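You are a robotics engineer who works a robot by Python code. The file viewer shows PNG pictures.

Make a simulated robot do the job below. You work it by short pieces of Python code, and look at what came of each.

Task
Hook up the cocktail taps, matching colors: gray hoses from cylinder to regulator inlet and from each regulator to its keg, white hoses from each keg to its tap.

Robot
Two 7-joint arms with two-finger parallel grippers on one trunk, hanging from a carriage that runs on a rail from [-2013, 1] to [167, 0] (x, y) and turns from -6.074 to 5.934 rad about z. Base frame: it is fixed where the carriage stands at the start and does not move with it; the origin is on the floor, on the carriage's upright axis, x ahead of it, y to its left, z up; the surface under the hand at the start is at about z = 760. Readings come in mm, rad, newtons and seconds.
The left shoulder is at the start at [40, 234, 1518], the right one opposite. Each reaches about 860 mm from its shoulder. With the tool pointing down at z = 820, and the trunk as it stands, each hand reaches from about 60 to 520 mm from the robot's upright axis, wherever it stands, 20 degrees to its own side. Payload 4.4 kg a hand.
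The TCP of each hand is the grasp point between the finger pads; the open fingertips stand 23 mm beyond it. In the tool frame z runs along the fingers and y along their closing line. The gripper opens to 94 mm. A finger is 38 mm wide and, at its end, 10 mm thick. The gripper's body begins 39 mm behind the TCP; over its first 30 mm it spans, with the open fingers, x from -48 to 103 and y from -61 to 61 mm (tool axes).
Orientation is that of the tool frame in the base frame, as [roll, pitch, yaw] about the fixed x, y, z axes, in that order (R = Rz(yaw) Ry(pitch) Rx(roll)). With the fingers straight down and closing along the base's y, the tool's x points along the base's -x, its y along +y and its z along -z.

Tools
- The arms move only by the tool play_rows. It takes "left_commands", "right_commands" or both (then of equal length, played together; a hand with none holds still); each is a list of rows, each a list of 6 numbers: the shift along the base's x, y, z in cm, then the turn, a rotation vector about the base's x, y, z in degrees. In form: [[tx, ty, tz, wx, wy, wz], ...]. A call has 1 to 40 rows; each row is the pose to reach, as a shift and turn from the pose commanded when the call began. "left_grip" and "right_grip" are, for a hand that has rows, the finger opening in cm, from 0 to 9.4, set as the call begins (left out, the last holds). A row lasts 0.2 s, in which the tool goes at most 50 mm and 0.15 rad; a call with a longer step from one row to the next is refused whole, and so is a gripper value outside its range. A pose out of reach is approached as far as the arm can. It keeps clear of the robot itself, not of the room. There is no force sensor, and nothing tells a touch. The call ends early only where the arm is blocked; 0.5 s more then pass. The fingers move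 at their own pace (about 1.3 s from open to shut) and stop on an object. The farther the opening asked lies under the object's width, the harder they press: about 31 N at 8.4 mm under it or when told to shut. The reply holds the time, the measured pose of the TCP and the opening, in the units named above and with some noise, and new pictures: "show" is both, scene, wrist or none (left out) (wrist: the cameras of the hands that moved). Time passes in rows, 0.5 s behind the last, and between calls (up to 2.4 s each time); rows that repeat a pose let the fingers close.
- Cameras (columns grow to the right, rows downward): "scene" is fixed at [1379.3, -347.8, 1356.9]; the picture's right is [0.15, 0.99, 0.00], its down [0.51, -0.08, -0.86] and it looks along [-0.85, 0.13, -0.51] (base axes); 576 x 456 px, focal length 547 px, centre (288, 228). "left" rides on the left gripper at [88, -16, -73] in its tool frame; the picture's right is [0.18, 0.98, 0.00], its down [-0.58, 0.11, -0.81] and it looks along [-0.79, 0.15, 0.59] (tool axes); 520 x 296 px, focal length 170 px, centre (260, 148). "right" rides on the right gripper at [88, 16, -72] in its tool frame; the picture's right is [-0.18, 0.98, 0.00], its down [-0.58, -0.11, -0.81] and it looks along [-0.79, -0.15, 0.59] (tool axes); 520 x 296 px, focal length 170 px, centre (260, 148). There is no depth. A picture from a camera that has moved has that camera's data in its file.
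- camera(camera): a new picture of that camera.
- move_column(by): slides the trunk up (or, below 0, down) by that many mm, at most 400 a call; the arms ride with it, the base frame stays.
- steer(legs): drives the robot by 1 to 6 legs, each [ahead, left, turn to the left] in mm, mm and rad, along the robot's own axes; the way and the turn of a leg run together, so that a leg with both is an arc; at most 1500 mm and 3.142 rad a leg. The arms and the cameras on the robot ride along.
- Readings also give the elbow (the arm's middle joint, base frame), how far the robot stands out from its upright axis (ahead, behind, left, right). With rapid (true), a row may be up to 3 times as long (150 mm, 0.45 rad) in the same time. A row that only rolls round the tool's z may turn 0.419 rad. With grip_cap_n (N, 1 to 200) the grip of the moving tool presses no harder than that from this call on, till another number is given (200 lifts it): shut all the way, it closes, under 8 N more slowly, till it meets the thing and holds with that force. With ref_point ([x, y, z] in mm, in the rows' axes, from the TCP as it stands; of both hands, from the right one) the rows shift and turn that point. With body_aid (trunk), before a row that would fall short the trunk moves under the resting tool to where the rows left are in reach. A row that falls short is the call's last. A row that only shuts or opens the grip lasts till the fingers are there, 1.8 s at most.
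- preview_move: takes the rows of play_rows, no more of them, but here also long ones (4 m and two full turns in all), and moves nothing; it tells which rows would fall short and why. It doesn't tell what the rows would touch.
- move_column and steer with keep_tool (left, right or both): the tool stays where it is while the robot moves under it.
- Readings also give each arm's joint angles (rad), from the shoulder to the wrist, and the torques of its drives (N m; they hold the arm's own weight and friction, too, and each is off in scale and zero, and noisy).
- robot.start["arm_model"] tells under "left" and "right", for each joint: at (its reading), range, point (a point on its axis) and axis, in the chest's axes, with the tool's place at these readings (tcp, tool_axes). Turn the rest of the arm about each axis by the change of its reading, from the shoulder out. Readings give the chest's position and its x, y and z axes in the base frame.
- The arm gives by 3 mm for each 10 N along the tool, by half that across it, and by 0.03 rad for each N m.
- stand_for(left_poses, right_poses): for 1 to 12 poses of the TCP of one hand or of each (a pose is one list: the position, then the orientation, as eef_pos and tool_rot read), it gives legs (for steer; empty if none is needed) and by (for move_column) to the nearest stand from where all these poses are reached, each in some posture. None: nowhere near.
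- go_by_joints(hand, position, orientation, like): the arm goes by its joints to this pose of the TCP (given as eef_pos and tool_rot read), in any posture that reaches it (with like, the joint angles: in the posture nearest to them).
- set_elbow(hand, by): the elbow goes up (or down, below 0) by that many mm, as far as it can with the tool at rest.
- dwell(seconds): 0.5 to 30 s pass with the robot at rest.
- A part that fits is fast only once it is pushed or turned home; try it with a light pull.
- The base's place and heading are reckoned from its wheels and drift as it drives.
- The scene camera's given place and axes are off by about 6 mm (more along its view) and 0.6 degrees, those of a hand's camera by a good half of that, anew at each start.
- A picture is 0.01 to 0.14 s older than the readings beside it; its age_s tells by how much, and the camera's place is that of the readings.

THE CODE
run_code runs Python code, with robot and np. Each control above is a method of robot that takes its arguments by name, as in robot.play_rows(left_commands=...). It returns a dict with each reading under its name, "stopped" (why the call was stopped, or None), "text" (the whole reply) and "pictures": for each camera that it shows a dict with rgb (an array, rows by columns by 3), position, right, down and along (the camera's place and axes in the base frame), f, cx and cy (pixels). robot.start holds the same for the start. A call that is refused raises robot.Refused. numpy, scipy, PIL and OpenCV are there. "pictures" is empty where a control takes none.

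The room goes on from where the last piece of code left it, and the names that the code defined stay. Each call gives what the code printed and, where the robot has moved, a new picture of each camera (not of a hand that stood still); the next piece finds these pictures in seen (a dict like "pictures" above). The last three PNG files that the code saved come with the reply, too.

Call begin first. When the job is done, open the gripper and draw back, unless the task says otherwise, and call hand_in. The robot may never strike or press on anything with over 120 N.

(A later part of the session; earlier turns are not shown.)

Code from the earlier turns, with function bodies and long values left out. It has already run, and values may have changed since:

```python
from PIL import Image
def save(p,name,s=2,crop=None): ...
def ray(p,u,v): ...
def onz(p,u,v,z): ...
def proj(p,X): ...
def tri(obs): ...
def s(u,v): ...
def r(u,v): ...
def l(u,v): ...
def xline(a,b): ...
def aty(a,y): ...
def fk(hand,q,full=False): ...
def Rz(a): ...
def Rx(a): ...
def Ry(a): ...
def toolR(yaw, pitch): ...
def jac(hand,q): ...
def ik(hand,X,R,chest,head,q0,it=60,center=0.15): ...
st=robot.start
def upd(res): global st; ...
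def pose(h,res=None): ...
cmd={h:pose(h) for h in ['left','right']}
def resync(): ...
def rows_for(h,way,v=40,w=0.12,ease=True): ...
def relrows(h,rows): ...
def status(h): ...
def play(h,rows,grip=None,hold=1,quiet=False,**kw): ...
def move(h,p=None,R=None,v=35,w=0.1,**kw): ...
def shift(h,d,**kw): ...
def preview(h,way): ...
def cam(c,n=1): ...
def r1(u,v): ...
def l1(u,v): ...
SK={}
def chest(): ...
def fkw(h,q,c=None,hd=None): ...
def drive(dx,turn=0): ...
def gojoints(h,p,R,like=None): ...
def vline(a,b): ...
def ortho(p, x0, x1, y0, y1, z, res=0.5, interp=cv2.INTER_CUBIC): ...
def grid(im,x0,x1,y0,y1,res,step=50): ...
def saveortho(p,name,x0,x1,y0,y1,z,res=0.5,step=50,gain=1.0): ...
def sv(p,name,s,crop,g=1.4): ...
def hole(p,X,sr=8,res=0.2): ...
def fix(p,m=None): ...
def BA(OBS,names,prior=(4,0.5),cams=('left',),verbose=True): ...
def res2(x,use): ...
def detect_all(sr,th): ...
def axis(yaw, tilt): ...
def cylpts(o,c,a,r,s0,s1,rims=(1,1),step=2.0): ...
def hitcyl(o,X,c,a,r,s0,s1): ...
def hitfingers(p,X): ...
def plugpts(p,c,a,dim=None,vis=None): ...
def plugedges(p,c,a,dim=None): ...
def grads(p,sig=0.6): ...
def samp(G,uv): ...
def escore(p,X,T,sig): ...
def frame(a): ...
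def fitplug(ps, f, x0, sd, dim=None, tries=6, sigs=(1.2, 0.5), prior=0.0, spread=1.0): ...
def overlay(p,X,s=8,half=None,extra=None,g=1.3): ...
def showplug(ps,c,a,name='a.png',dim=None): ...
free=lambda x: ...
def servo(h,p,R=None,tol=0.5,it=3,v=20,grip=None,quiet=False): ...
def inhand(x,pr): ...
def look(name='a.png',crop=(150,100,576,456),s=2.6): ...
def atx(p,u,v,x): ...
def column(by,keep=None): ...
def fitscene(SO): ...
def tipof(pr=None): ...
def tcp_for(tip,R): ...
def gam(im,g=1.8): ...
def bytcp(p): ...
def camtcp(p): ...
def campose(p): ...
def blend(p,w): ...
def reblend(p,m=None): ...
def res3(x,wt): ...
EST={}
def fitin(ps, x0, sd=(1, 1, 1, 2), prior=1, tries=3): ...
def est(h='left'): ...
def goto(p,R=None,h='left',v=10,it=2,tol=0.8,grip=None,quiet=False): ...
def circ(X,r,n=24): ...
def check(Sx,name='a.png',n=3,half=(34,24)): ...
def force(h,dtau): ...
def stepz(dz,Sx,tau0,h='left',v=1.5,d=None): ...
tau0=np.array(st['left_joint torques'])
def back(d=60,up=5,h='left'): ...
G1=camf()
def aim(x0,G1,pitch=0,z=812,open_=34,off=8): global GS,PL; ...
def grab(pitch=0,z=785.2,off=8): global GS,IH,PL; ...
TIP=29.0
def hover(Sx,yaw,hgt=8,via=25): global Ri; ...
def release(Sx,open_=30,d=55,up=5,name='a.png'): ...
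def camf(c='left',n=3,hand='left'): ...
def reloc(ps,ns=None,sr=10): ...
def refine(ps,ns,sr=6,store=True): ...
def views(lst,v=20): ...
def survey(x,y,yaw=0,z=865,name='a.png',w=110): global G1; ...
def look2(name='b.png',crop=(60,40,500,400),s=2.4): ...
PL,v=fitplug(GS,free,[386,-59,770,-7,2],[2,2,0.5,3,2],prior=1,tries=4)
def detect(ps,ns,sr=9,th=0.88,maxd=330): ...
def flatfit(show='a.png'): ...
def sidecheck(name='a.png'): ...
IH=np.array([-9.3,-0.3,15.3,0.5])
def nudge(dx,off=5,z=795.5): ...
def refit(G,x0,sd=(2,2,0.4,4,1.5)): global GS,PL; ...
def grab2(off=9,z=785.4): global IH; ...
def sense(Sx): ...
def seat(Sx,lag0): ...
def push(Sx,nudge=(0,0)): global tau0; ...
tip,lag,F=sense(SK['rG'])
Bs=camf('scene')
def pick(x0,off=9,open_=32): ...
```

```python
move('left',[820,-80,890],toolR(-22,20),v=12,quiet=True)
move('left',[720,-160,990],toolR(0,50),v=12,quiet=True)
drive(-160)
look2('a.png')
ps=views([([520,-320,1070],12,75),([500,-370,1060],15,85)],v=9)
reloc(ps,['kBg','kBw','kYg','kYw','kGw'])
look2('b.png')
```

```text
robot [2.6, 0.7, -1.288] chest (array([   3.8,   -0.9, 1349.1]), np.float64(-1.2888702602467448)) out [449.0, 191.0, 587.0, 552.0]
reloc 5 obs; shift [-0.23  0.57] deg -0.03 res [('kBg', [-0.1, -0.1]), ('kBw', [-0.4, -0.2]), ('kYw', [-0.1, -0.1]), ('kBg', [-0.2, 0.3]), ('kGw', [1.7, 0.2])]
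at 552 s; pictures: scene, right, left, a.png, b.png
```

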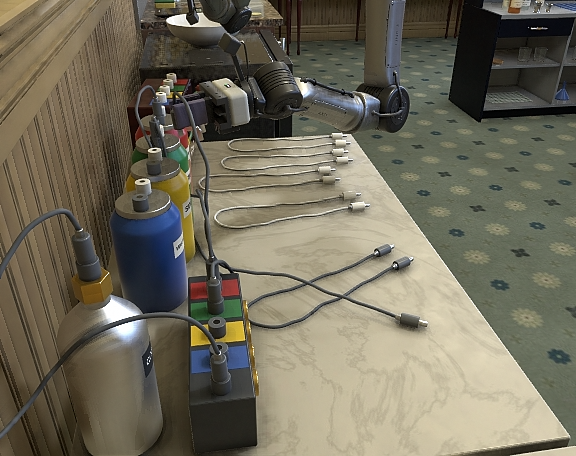

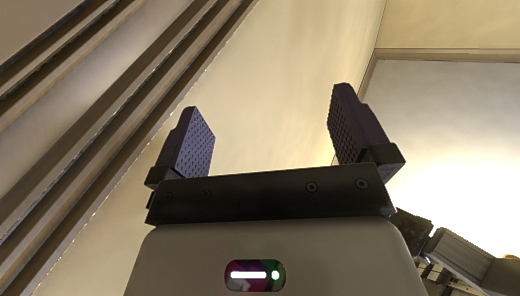

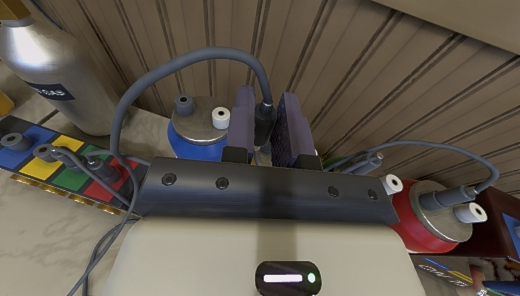

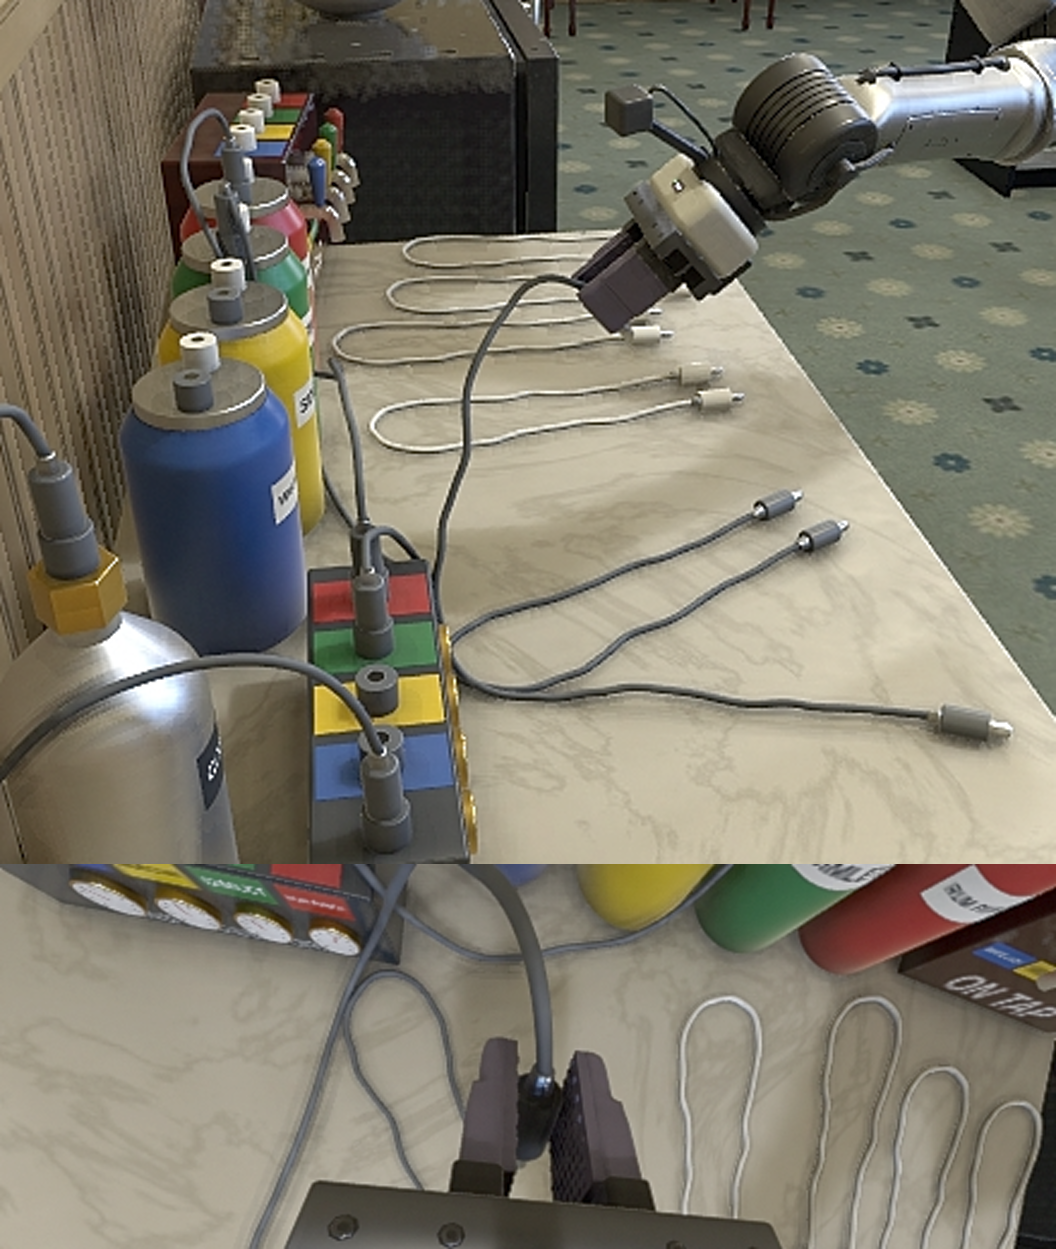

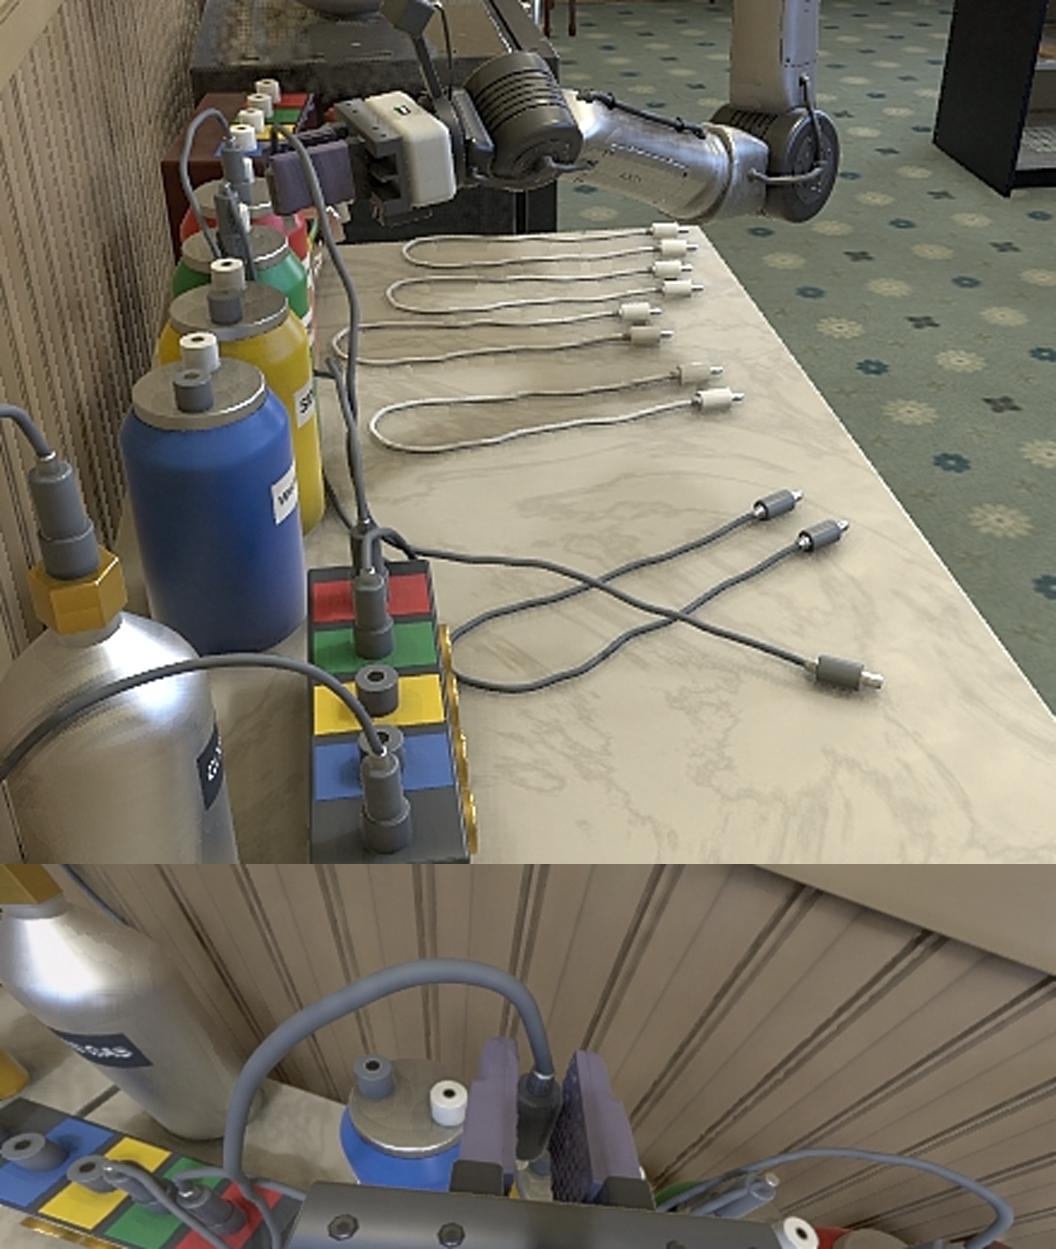

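```python
A,B=hover(SK['kYg'],12,hgt=9,via=25);look2()
```

```text
goto left at [ 483.35 -419.78 1018.78] miss [-0.25 -0.52 -0.6 ] rot [-0.13 -0.06  0.28] grip 17.6 q [-0.044, 0.173, 0.187, 1.801, 0.951, -0.304, 2.395]
tip-socket (model) [-0.14 -0.59  8.44] axis [ 0. -0. -1.]
at 556 s; pictures: scene, left, a.png, b.png
```

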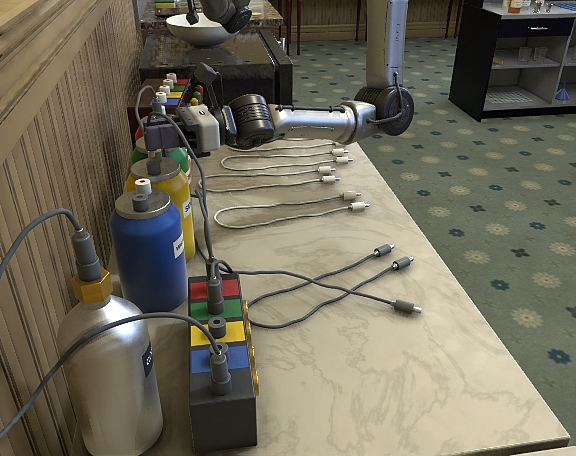

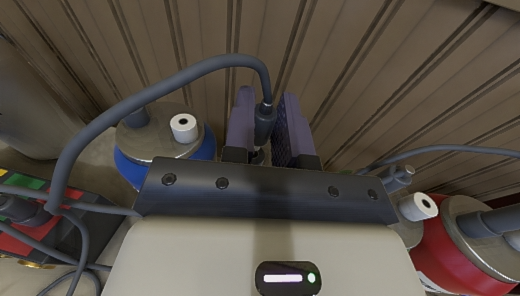

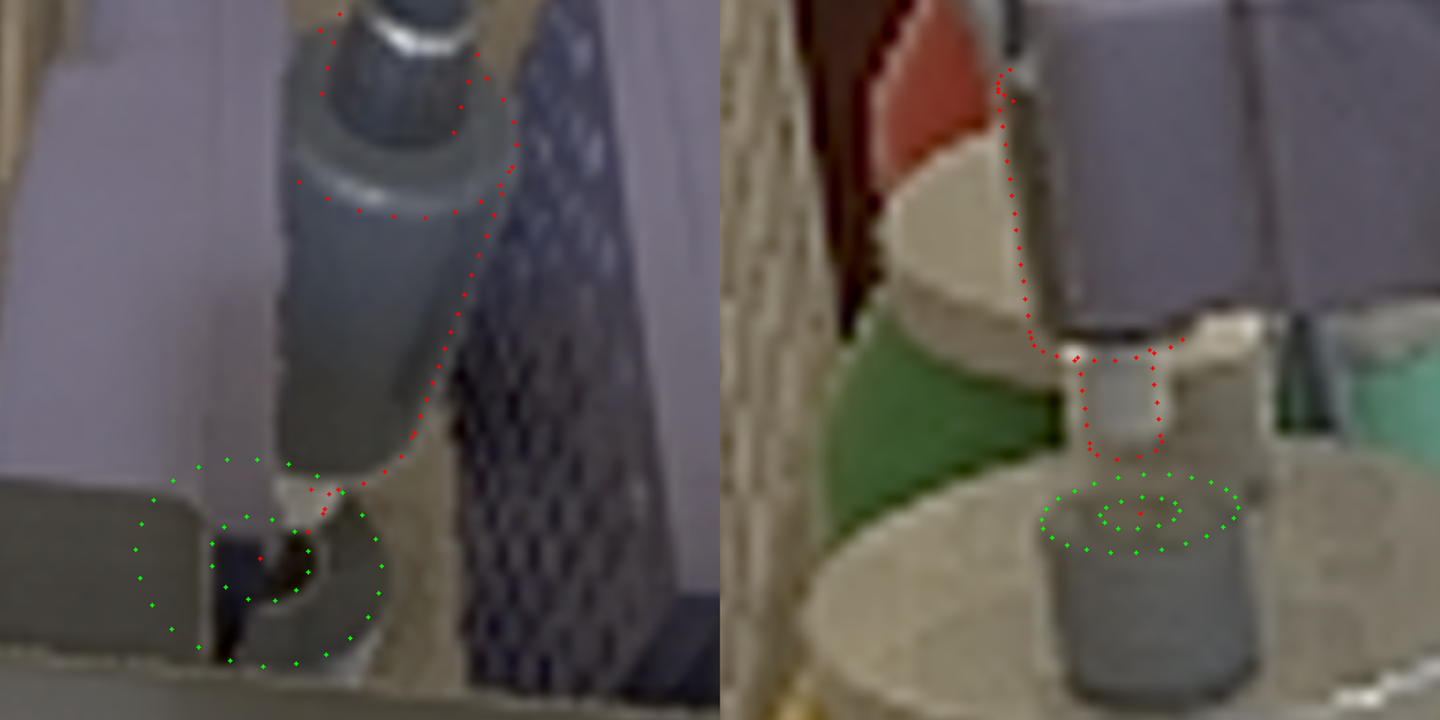

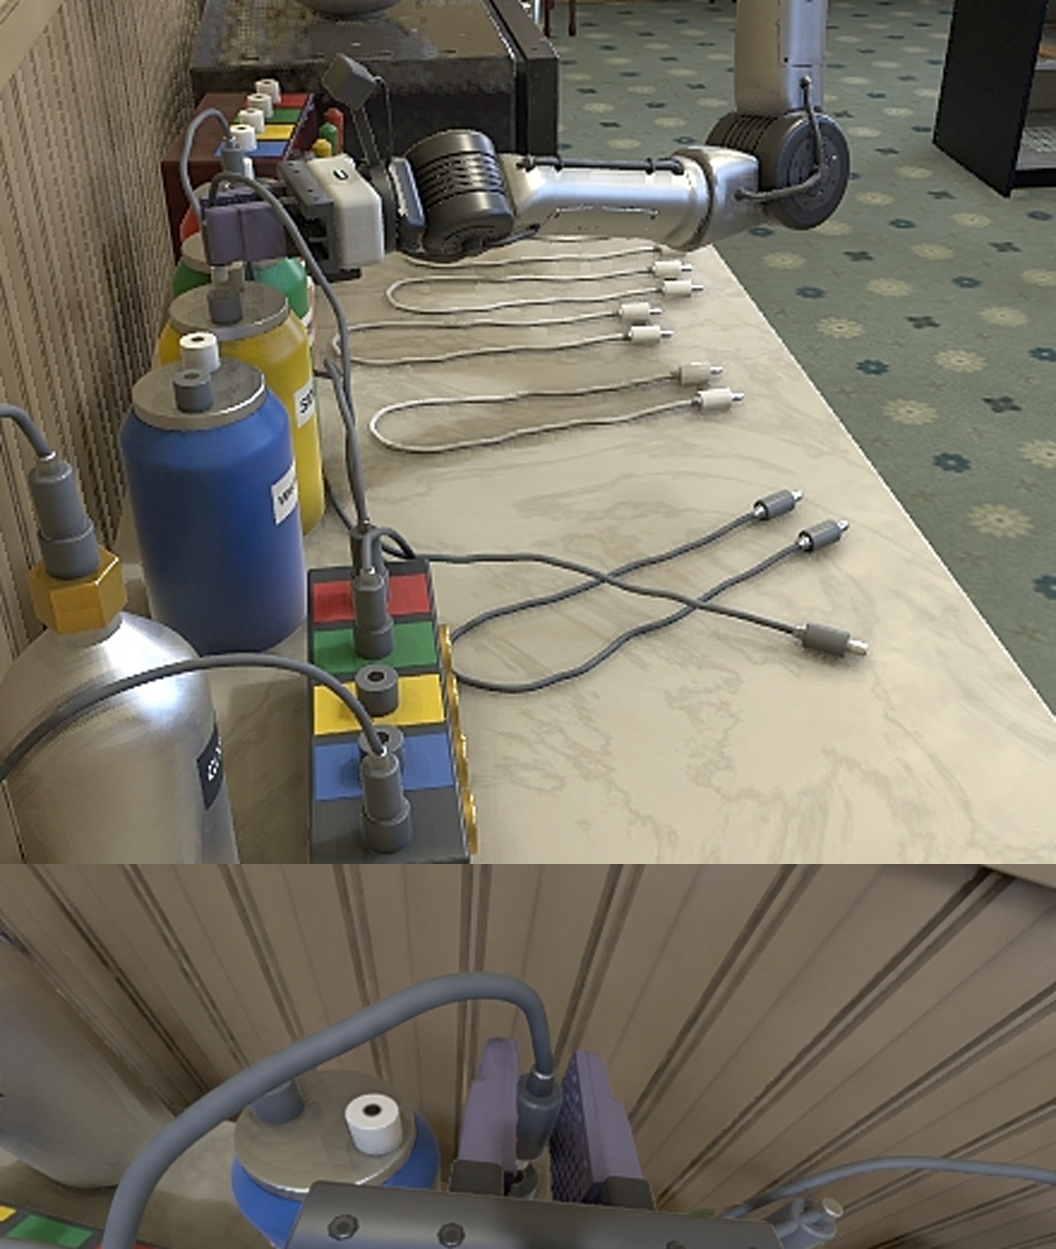

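```python
if push(SK['kYg'],(-0.5,0.7)):
    release(SK['kYg'])
    move('left',[490,-260,1040],toolR(8,75),v=15,quiet=True);look2()
```

```text
push (tip z, lag, Fz) [(1.1, -0.5, 0), (0.2, 0.5, 0), (-2.9, -0.5, 0), (-3.6, 0.7, -2), (-5.4, 0.8, -3), (-5.9, 2.3, -4), (-9.2, 1.0, -4), (-8.9, 3.3, -5), (-10.0, 4.2, -7), (-11.2, 4.9, -11), (-12.0, 6.1, -13), (-15.1, 5.0, -11), (-16.0, 6.1, -12), (-16.0, 8.0, -22)] tip [ -0.08  -1.28 -16.02]
pull [(-15.8, 1.7, -2), (-15.8, 0.6, 0), (-16.2, -1.0, 3)]
press -16.1 -11
rest -15.7 [-2.  0. -3.]
HELD
at 576 s; pictures: scene, left, a.png, b.png
```

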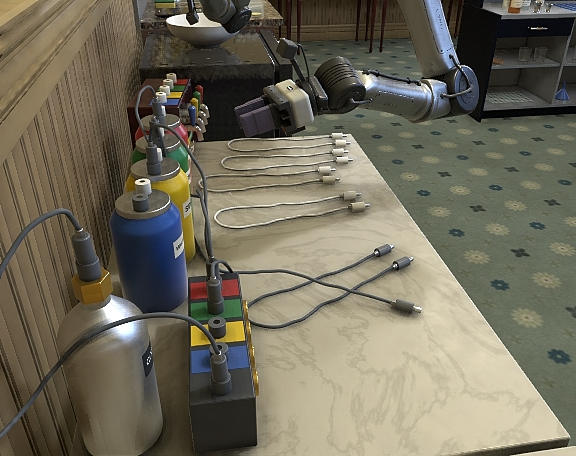

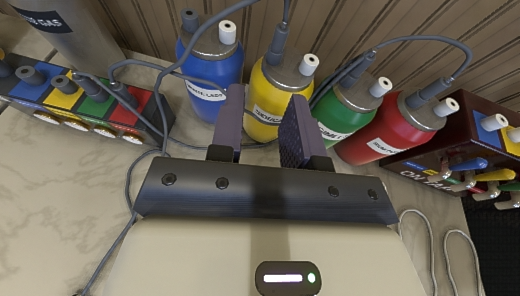

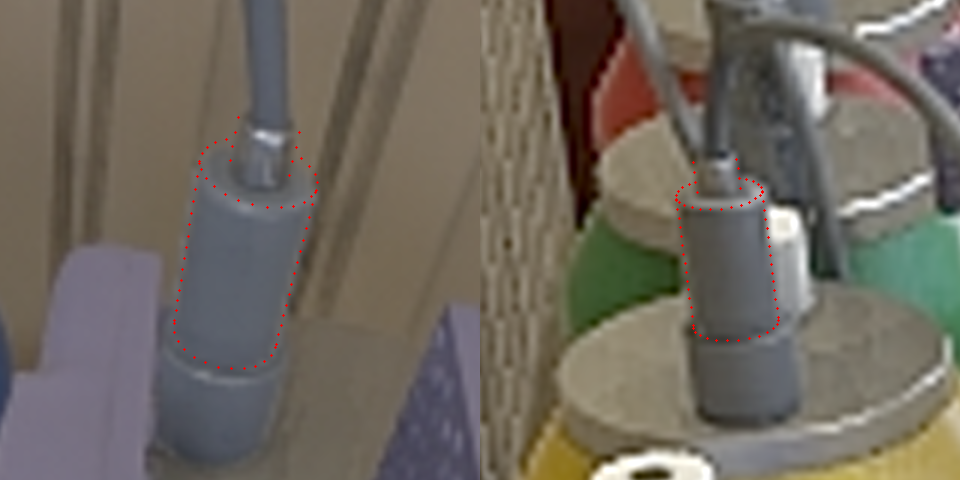

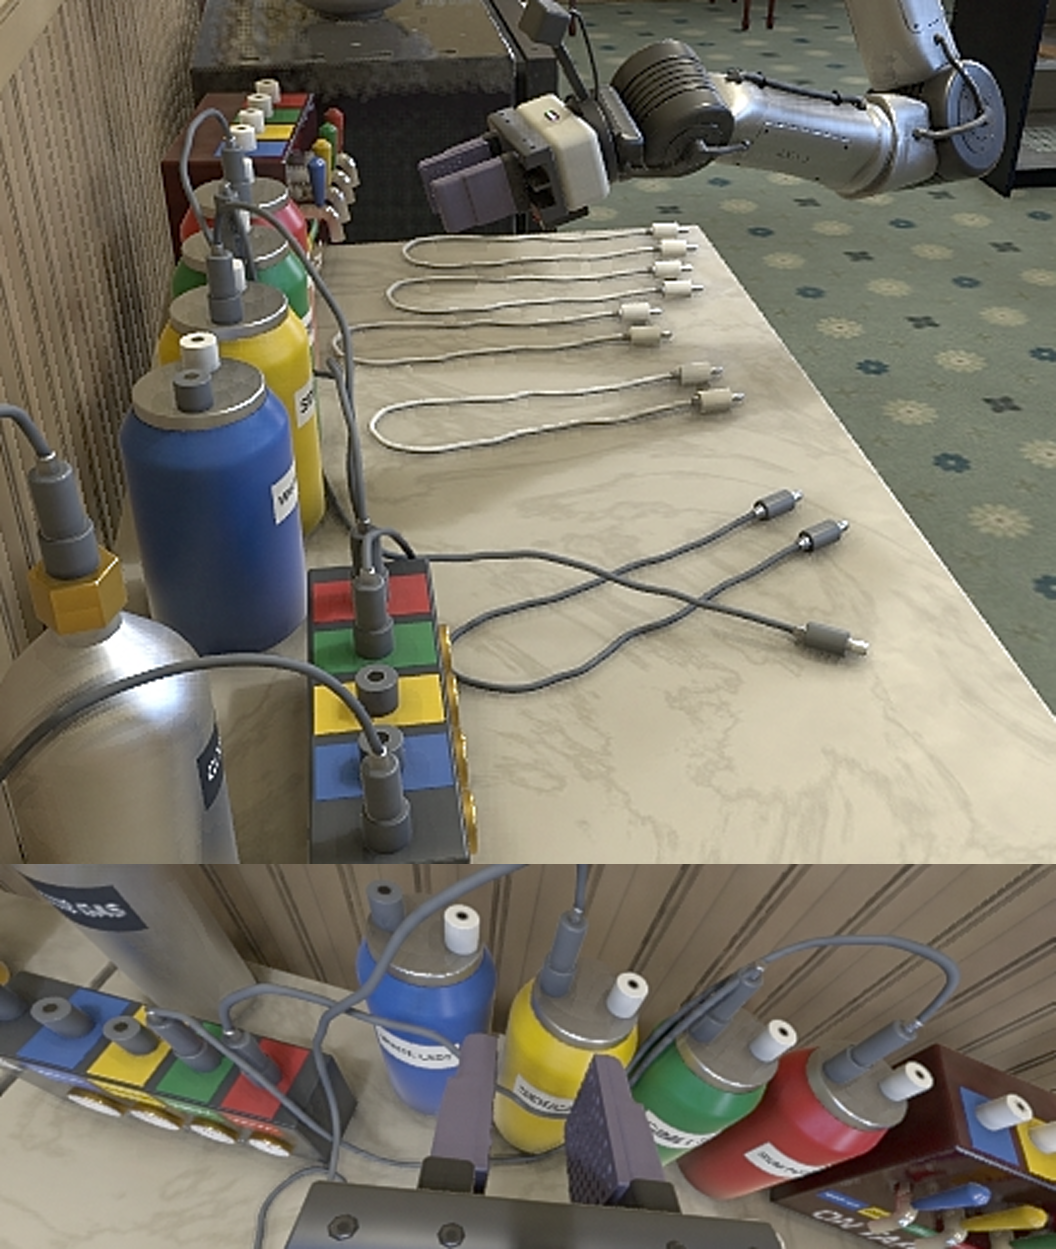

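```python
move('left',[560,-170,1030],toolR(0,60),v=18,grip=94,quiet=True)
drive(150)
ps=views([([815,-270,975],0,65),([830,-290,965],5,78)])
reloc(ps,['rY','rB'])
Bs=camf('scene');X=onz(Bs,404,306,769);print(X)
move('left',[760,-150,960],toolR(-5,50),v=20,quiet=True)
survey(X[0]-3,X[1]-14,-20)
```

```text
robot [159.0, -1.1, -1.291] chest (array([ 155.8,   -0.4, 1347.5]), np.float64(-1.2911780596863744)) out [449.0, 202.0, 586.0, 552.0]
reloc 4 obs; shift [0.3 0.6] deg -0.0 res [('rY', [0.1, 0.3]), ('rB', [-0.3, 0.5]), ('rY', [0.1, -0.5]), ('rB', [0.0, -0.2])]
[694.2  -33.45 769.  ]
[-0.836, 0.572, 0.508, 1.799, 1.473, -0.913, 1.883]
at 588 s; pictures: scene, right, left, a.png
```

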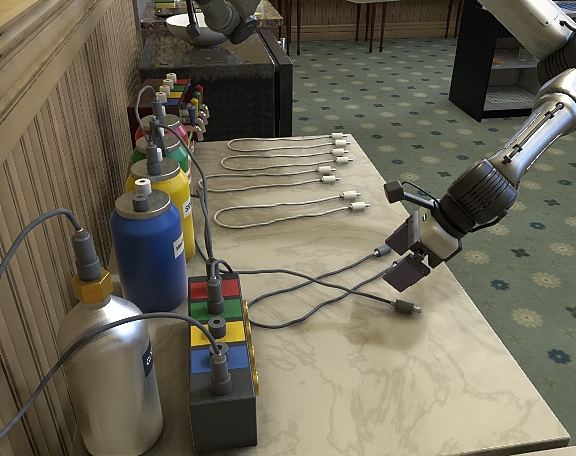

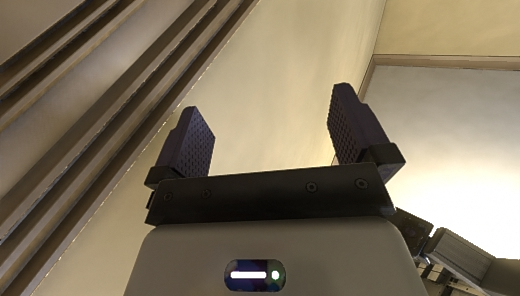

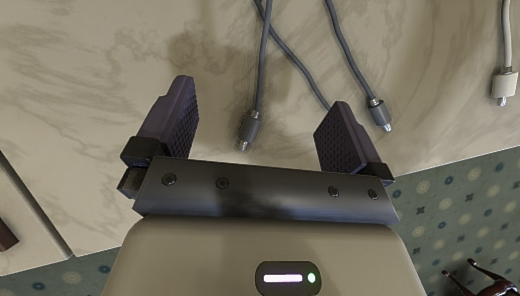

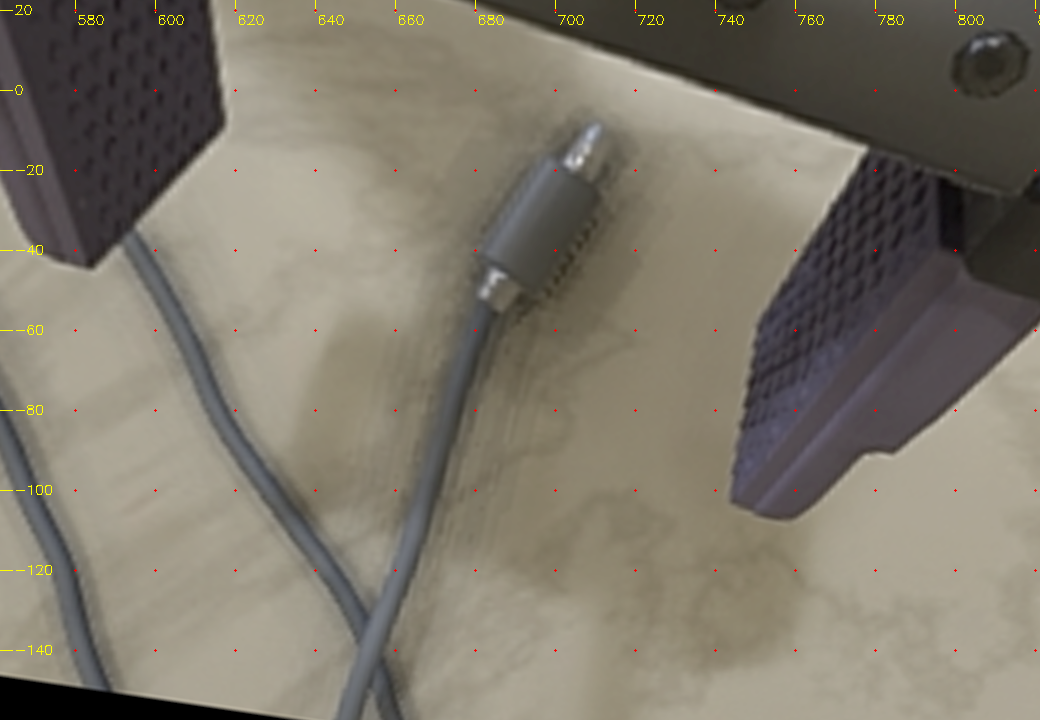

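```python
pick([696.3,-34.5,769.3,-32,0])
```

```text
plug [696.63 -35.48 770.41 -32.71   2.6 ] -3.77 q [-0.677, 0.766, 0.154, 1.803, 0.749, -1.166, 2.351]
at [692.08 -42.98 785.66] plug before closing, tool frame [-8.32  0.41 14.92] tilt 4.1 skew 0.5
grip 17.3
IH [-8.36 -0.23 14.81  4.03] -3.97
flat: zt 16.5 tl 0.2 -> [-10.19  -0.41  16.61   0.27] -4.08
IH used [-9.64 -0.36 16.07  1.4 ]
at 598 s; pictures: scene, left, b.png, a.png
```

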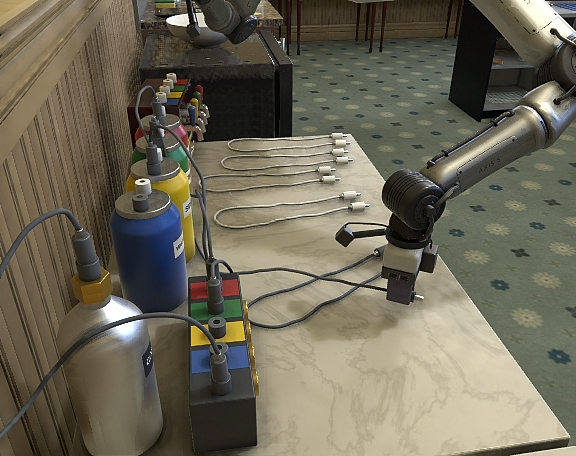

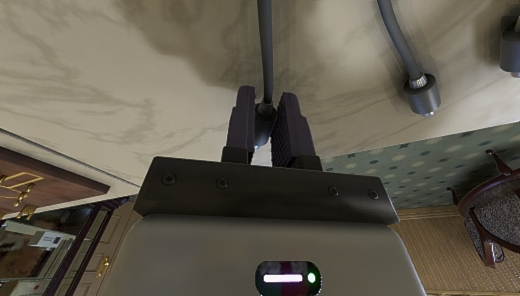

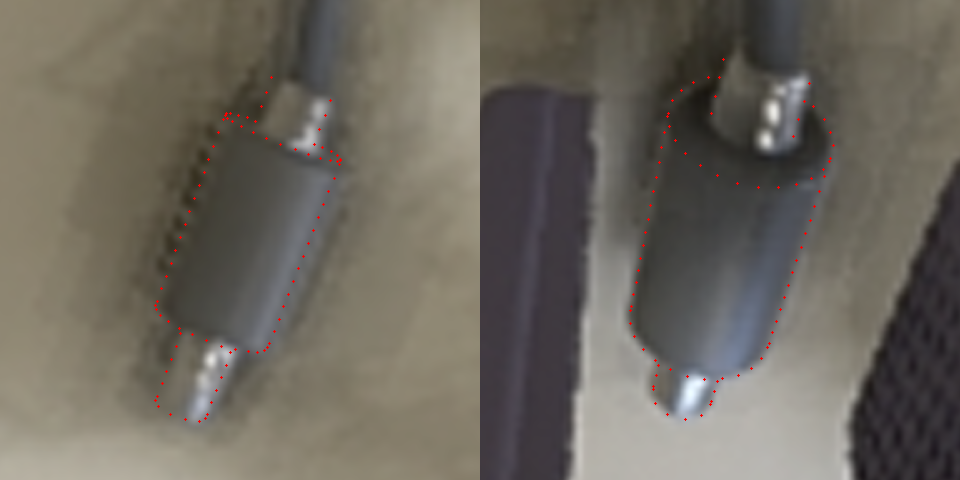

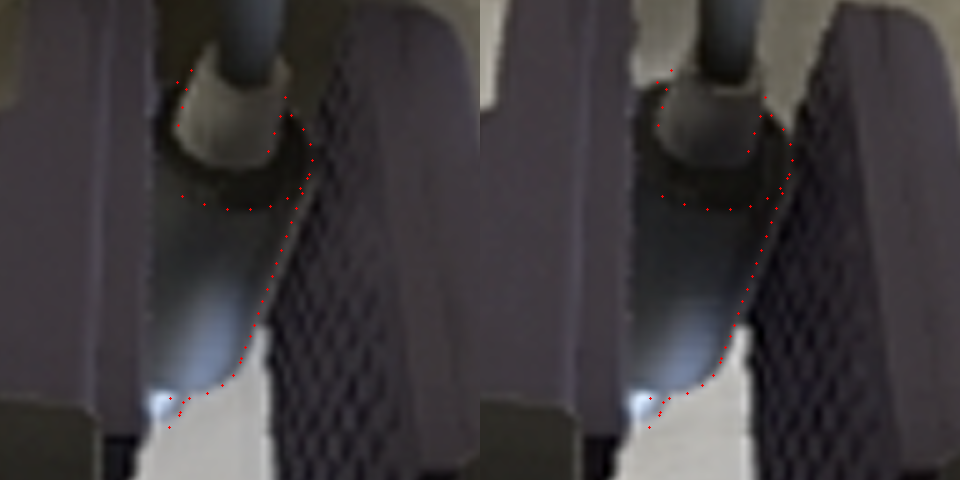

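```python
move('left',[715,-100,880],toolR(-25,25),v=12,quiet=True)
move('left',[785,-240,970],toolR(-12,75),v=10,w=0.08,quiet=True)
move('left',[803,-305,965],toolR(-5,88),v=8,hold=2,quiet=True)
look2('b.png')
A,B=hover(SK['rY'],-3,hgt=11,via=30);look2('c.png')
```

```text
goto left at [ 808.01 -333.49  919.47] miss [ 1.82  0.26 -0.53] rot [-0.   -0.06  0.22] grip 17.3 q [0.099, 0.386, 0.539, 1.096, 1.934, -0.984, 1.377]
tip-socket (model) [ 1.92  0.25 10.47] axis [ 0. -0. -1.]
at 611 s; pictures: scene, left, b.png, a.png, c.png
```

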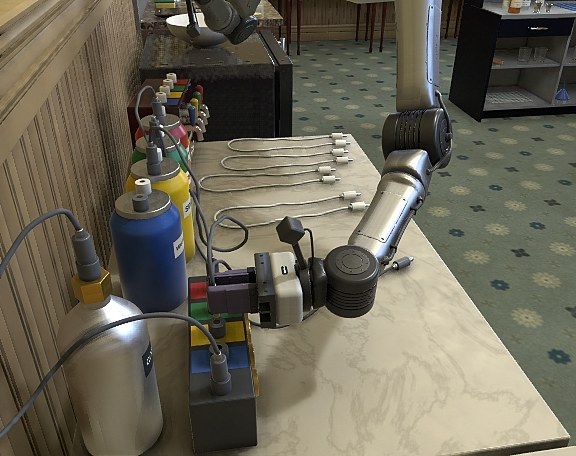

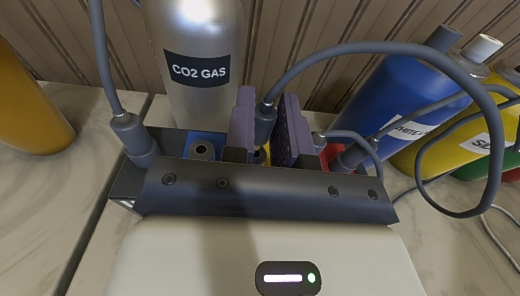

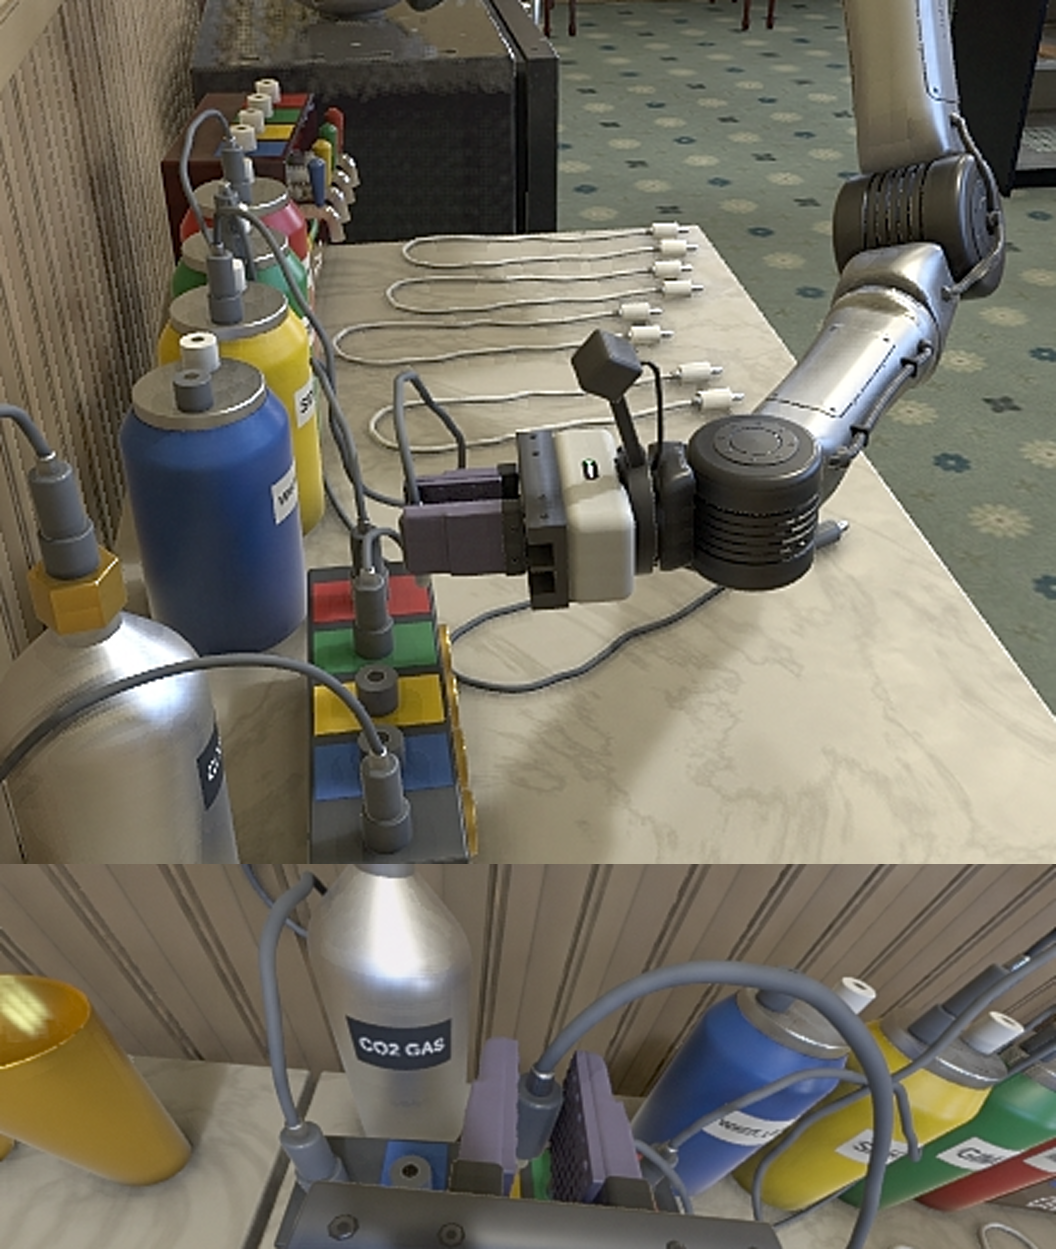

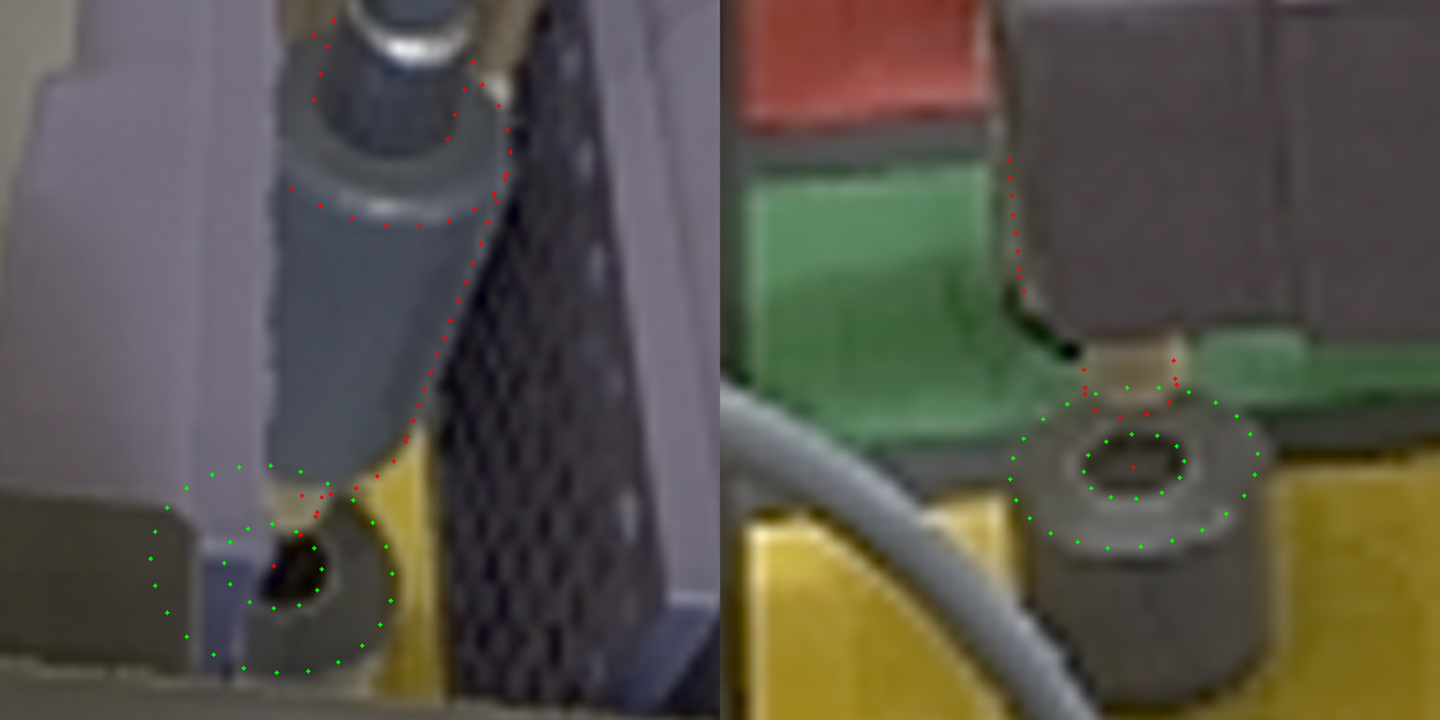

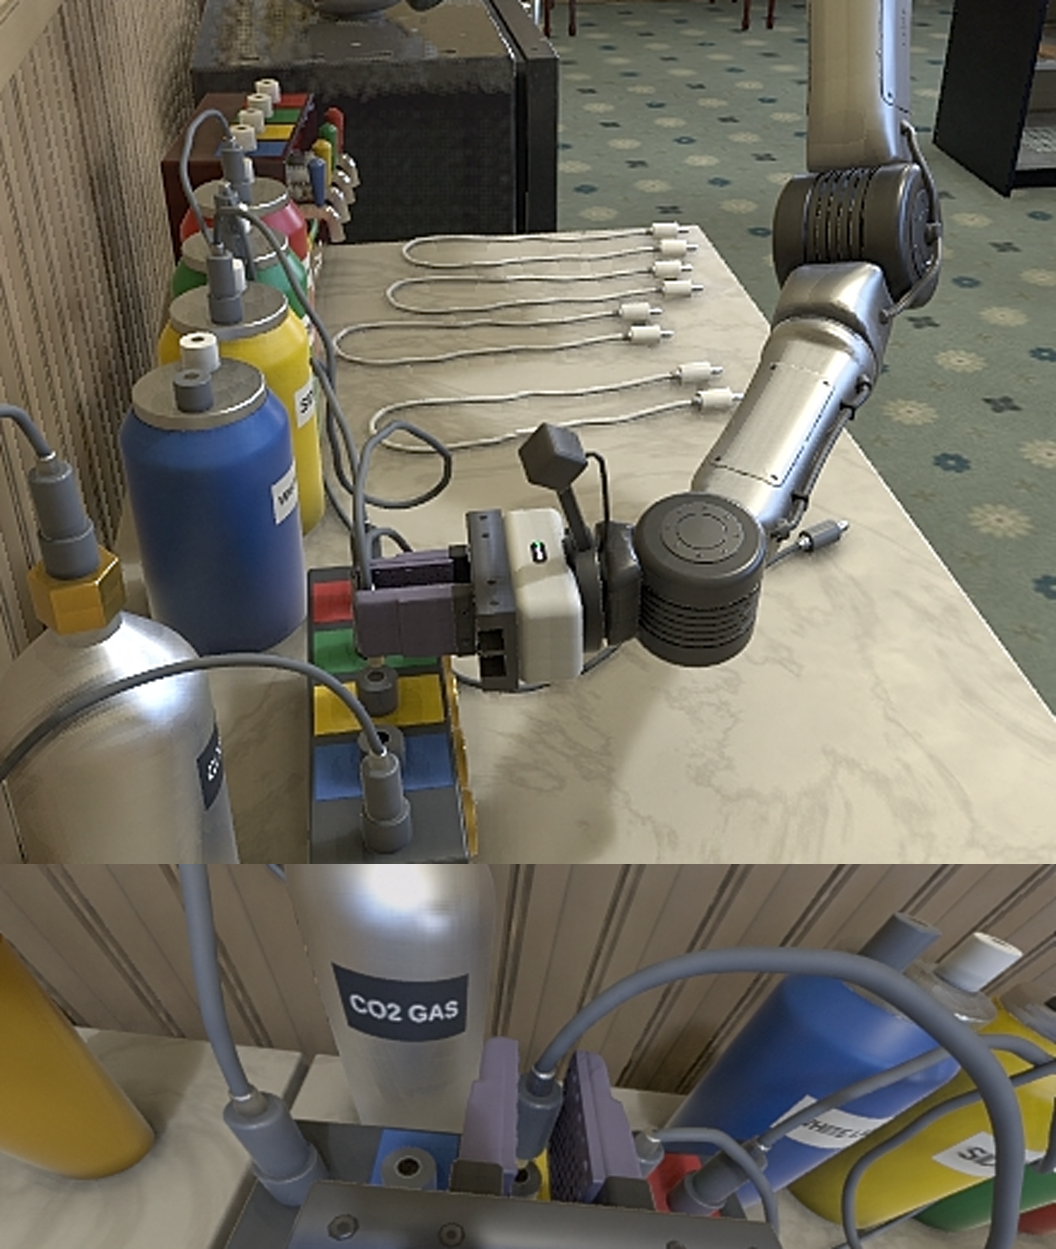

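```python
if push(SK['rY'],(-2.0,-0.2)):
    release(SK['rY'],open_=27)
    move('left',[800,-190,980],toolR(0,70),v=15,quiet=True);look2()
```

```text
push (tip z, lag, Fz) [(2.8, 0.7, 0), (1.2, 1.0, 0), (-2.1, -0.3, 0), (-3.7, 0.1, -1), (-4.5, 1.4, -3), (-6.8, 1.1, -3), (-7.2, 2.7, -5), (-9.0, 2.8, -7), (-9.7, 4.0, -10), (-10.0, 5.7, -12), (-13.6, 4.2, -10), (-14.5, 5.2, -14), (-13.8, 7.8, -19), (-13.8, 9.7, -27)] tip [  0.14  -0.29 -13.76]
pull [(-13.9, 1.4, -1), (-14.2, 0.0, 0), (-14.1, -1.1, 3)]
press -13.5 -17
rest -14.1 [ 3. -3. -1.]
HELD
at 631 s; pictures: scene, left, a.png, b.png
```

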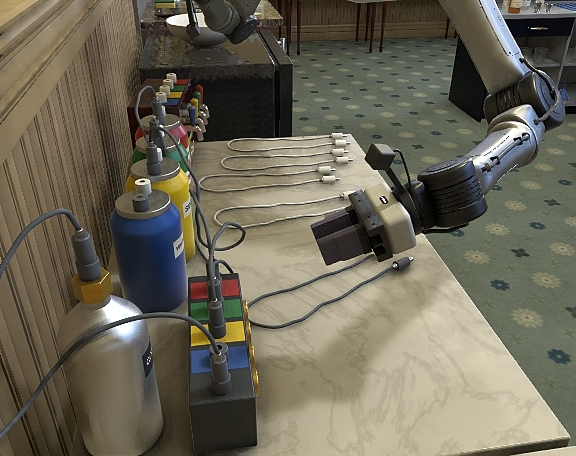

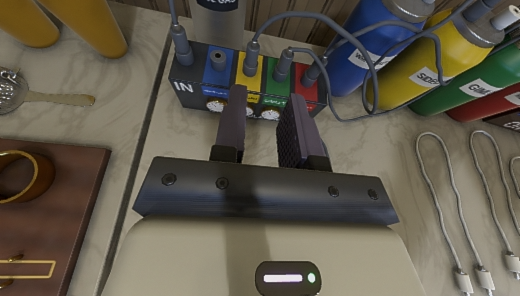

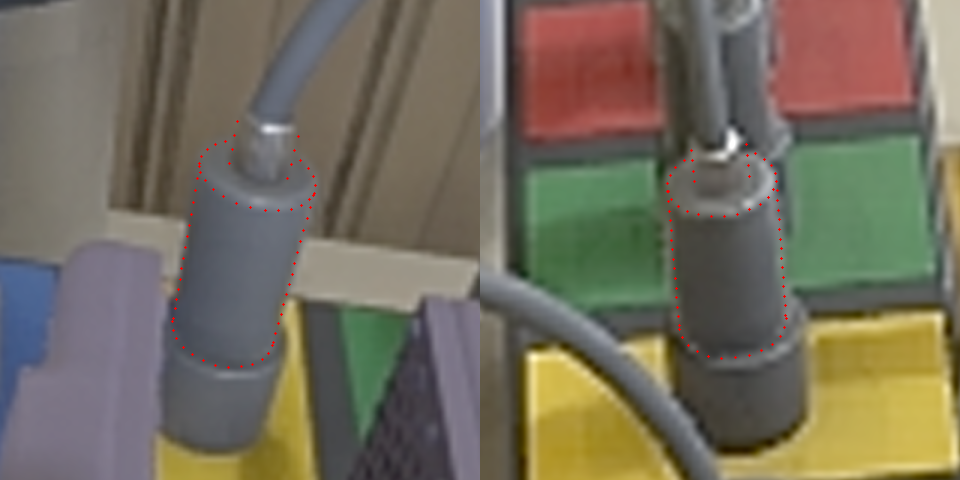

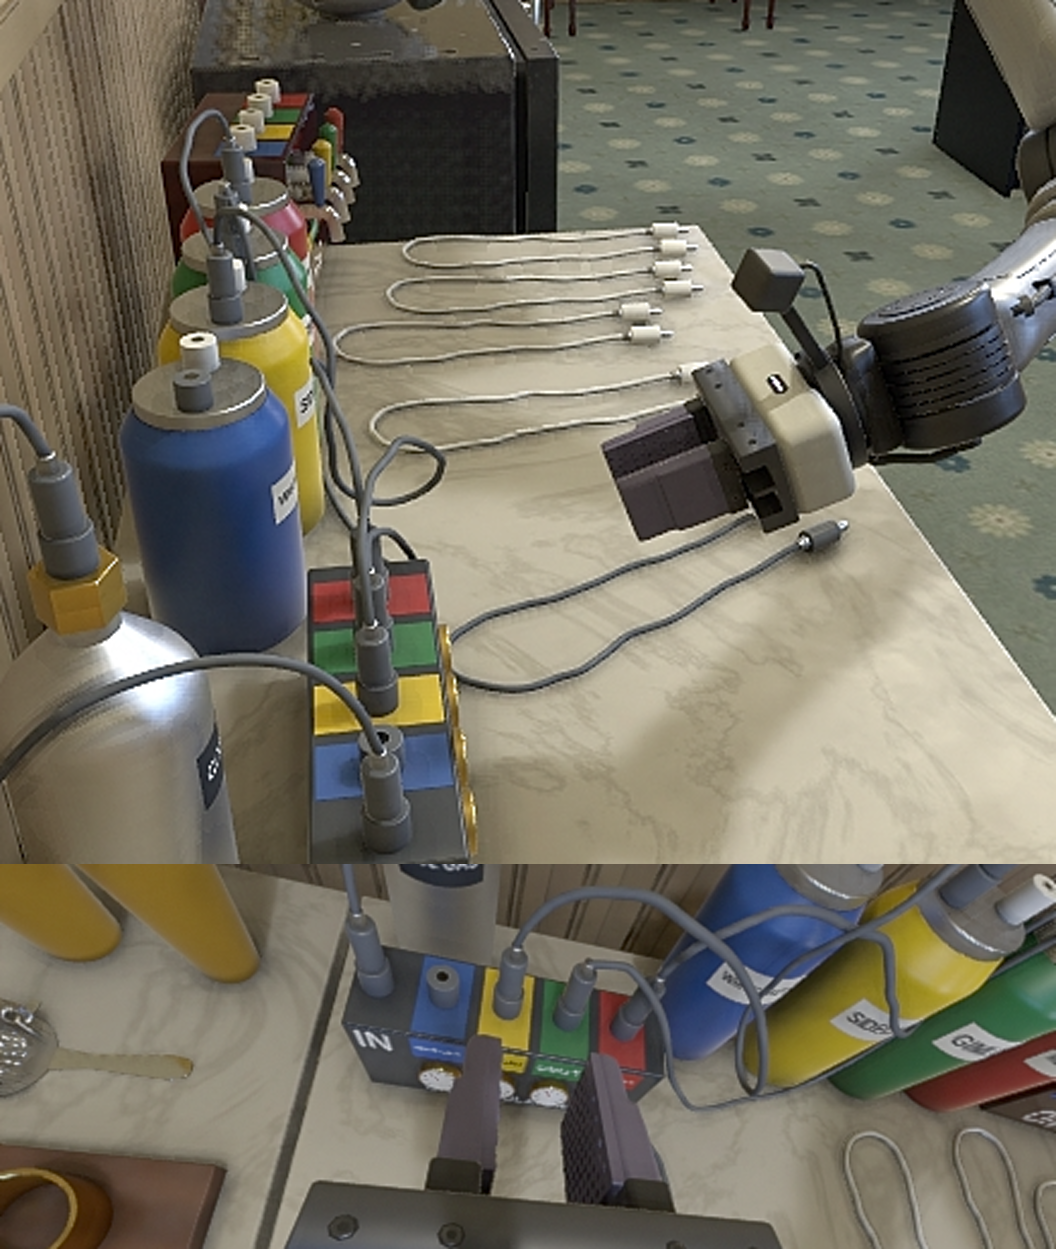

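```python
move('left',[780,-200,1100],toolR(0,60),v=18,grip=94,quiet=True)
drive(-180)
ps=views([([620,-370,1130],0,58),([560,-350,1110],0,62)])
reloc(ps,['kBg','kBw','kYw','kGw'])
save(np.vstack([gam(p['rgb'][:190],1.3) for p in ps]),'a.png',2.8)
Bs=camf('scene');sv(Bs,'b.png',4.5,(90,60,290,300),1.3)
```

```text
robot [-24.0, -0.1, -1.288] chest (array([ -24.3,    0.3, 1348.7]), np.float64(-1.2872222087833718)) out [449.0, 156.0, 642.0, 552.0]
reloc 4 obs; shift [ 0.53 -0.34] deg 0.02 res [('kBg', [0.8, 0.4]), ('kBw', [0.9, 0.0]), ('kBg', [-0.6, -0.1]), ('kBw', [-1.0, -0.3])]
at 639 s; pictures: scene, right, left, a.png, b.png
```

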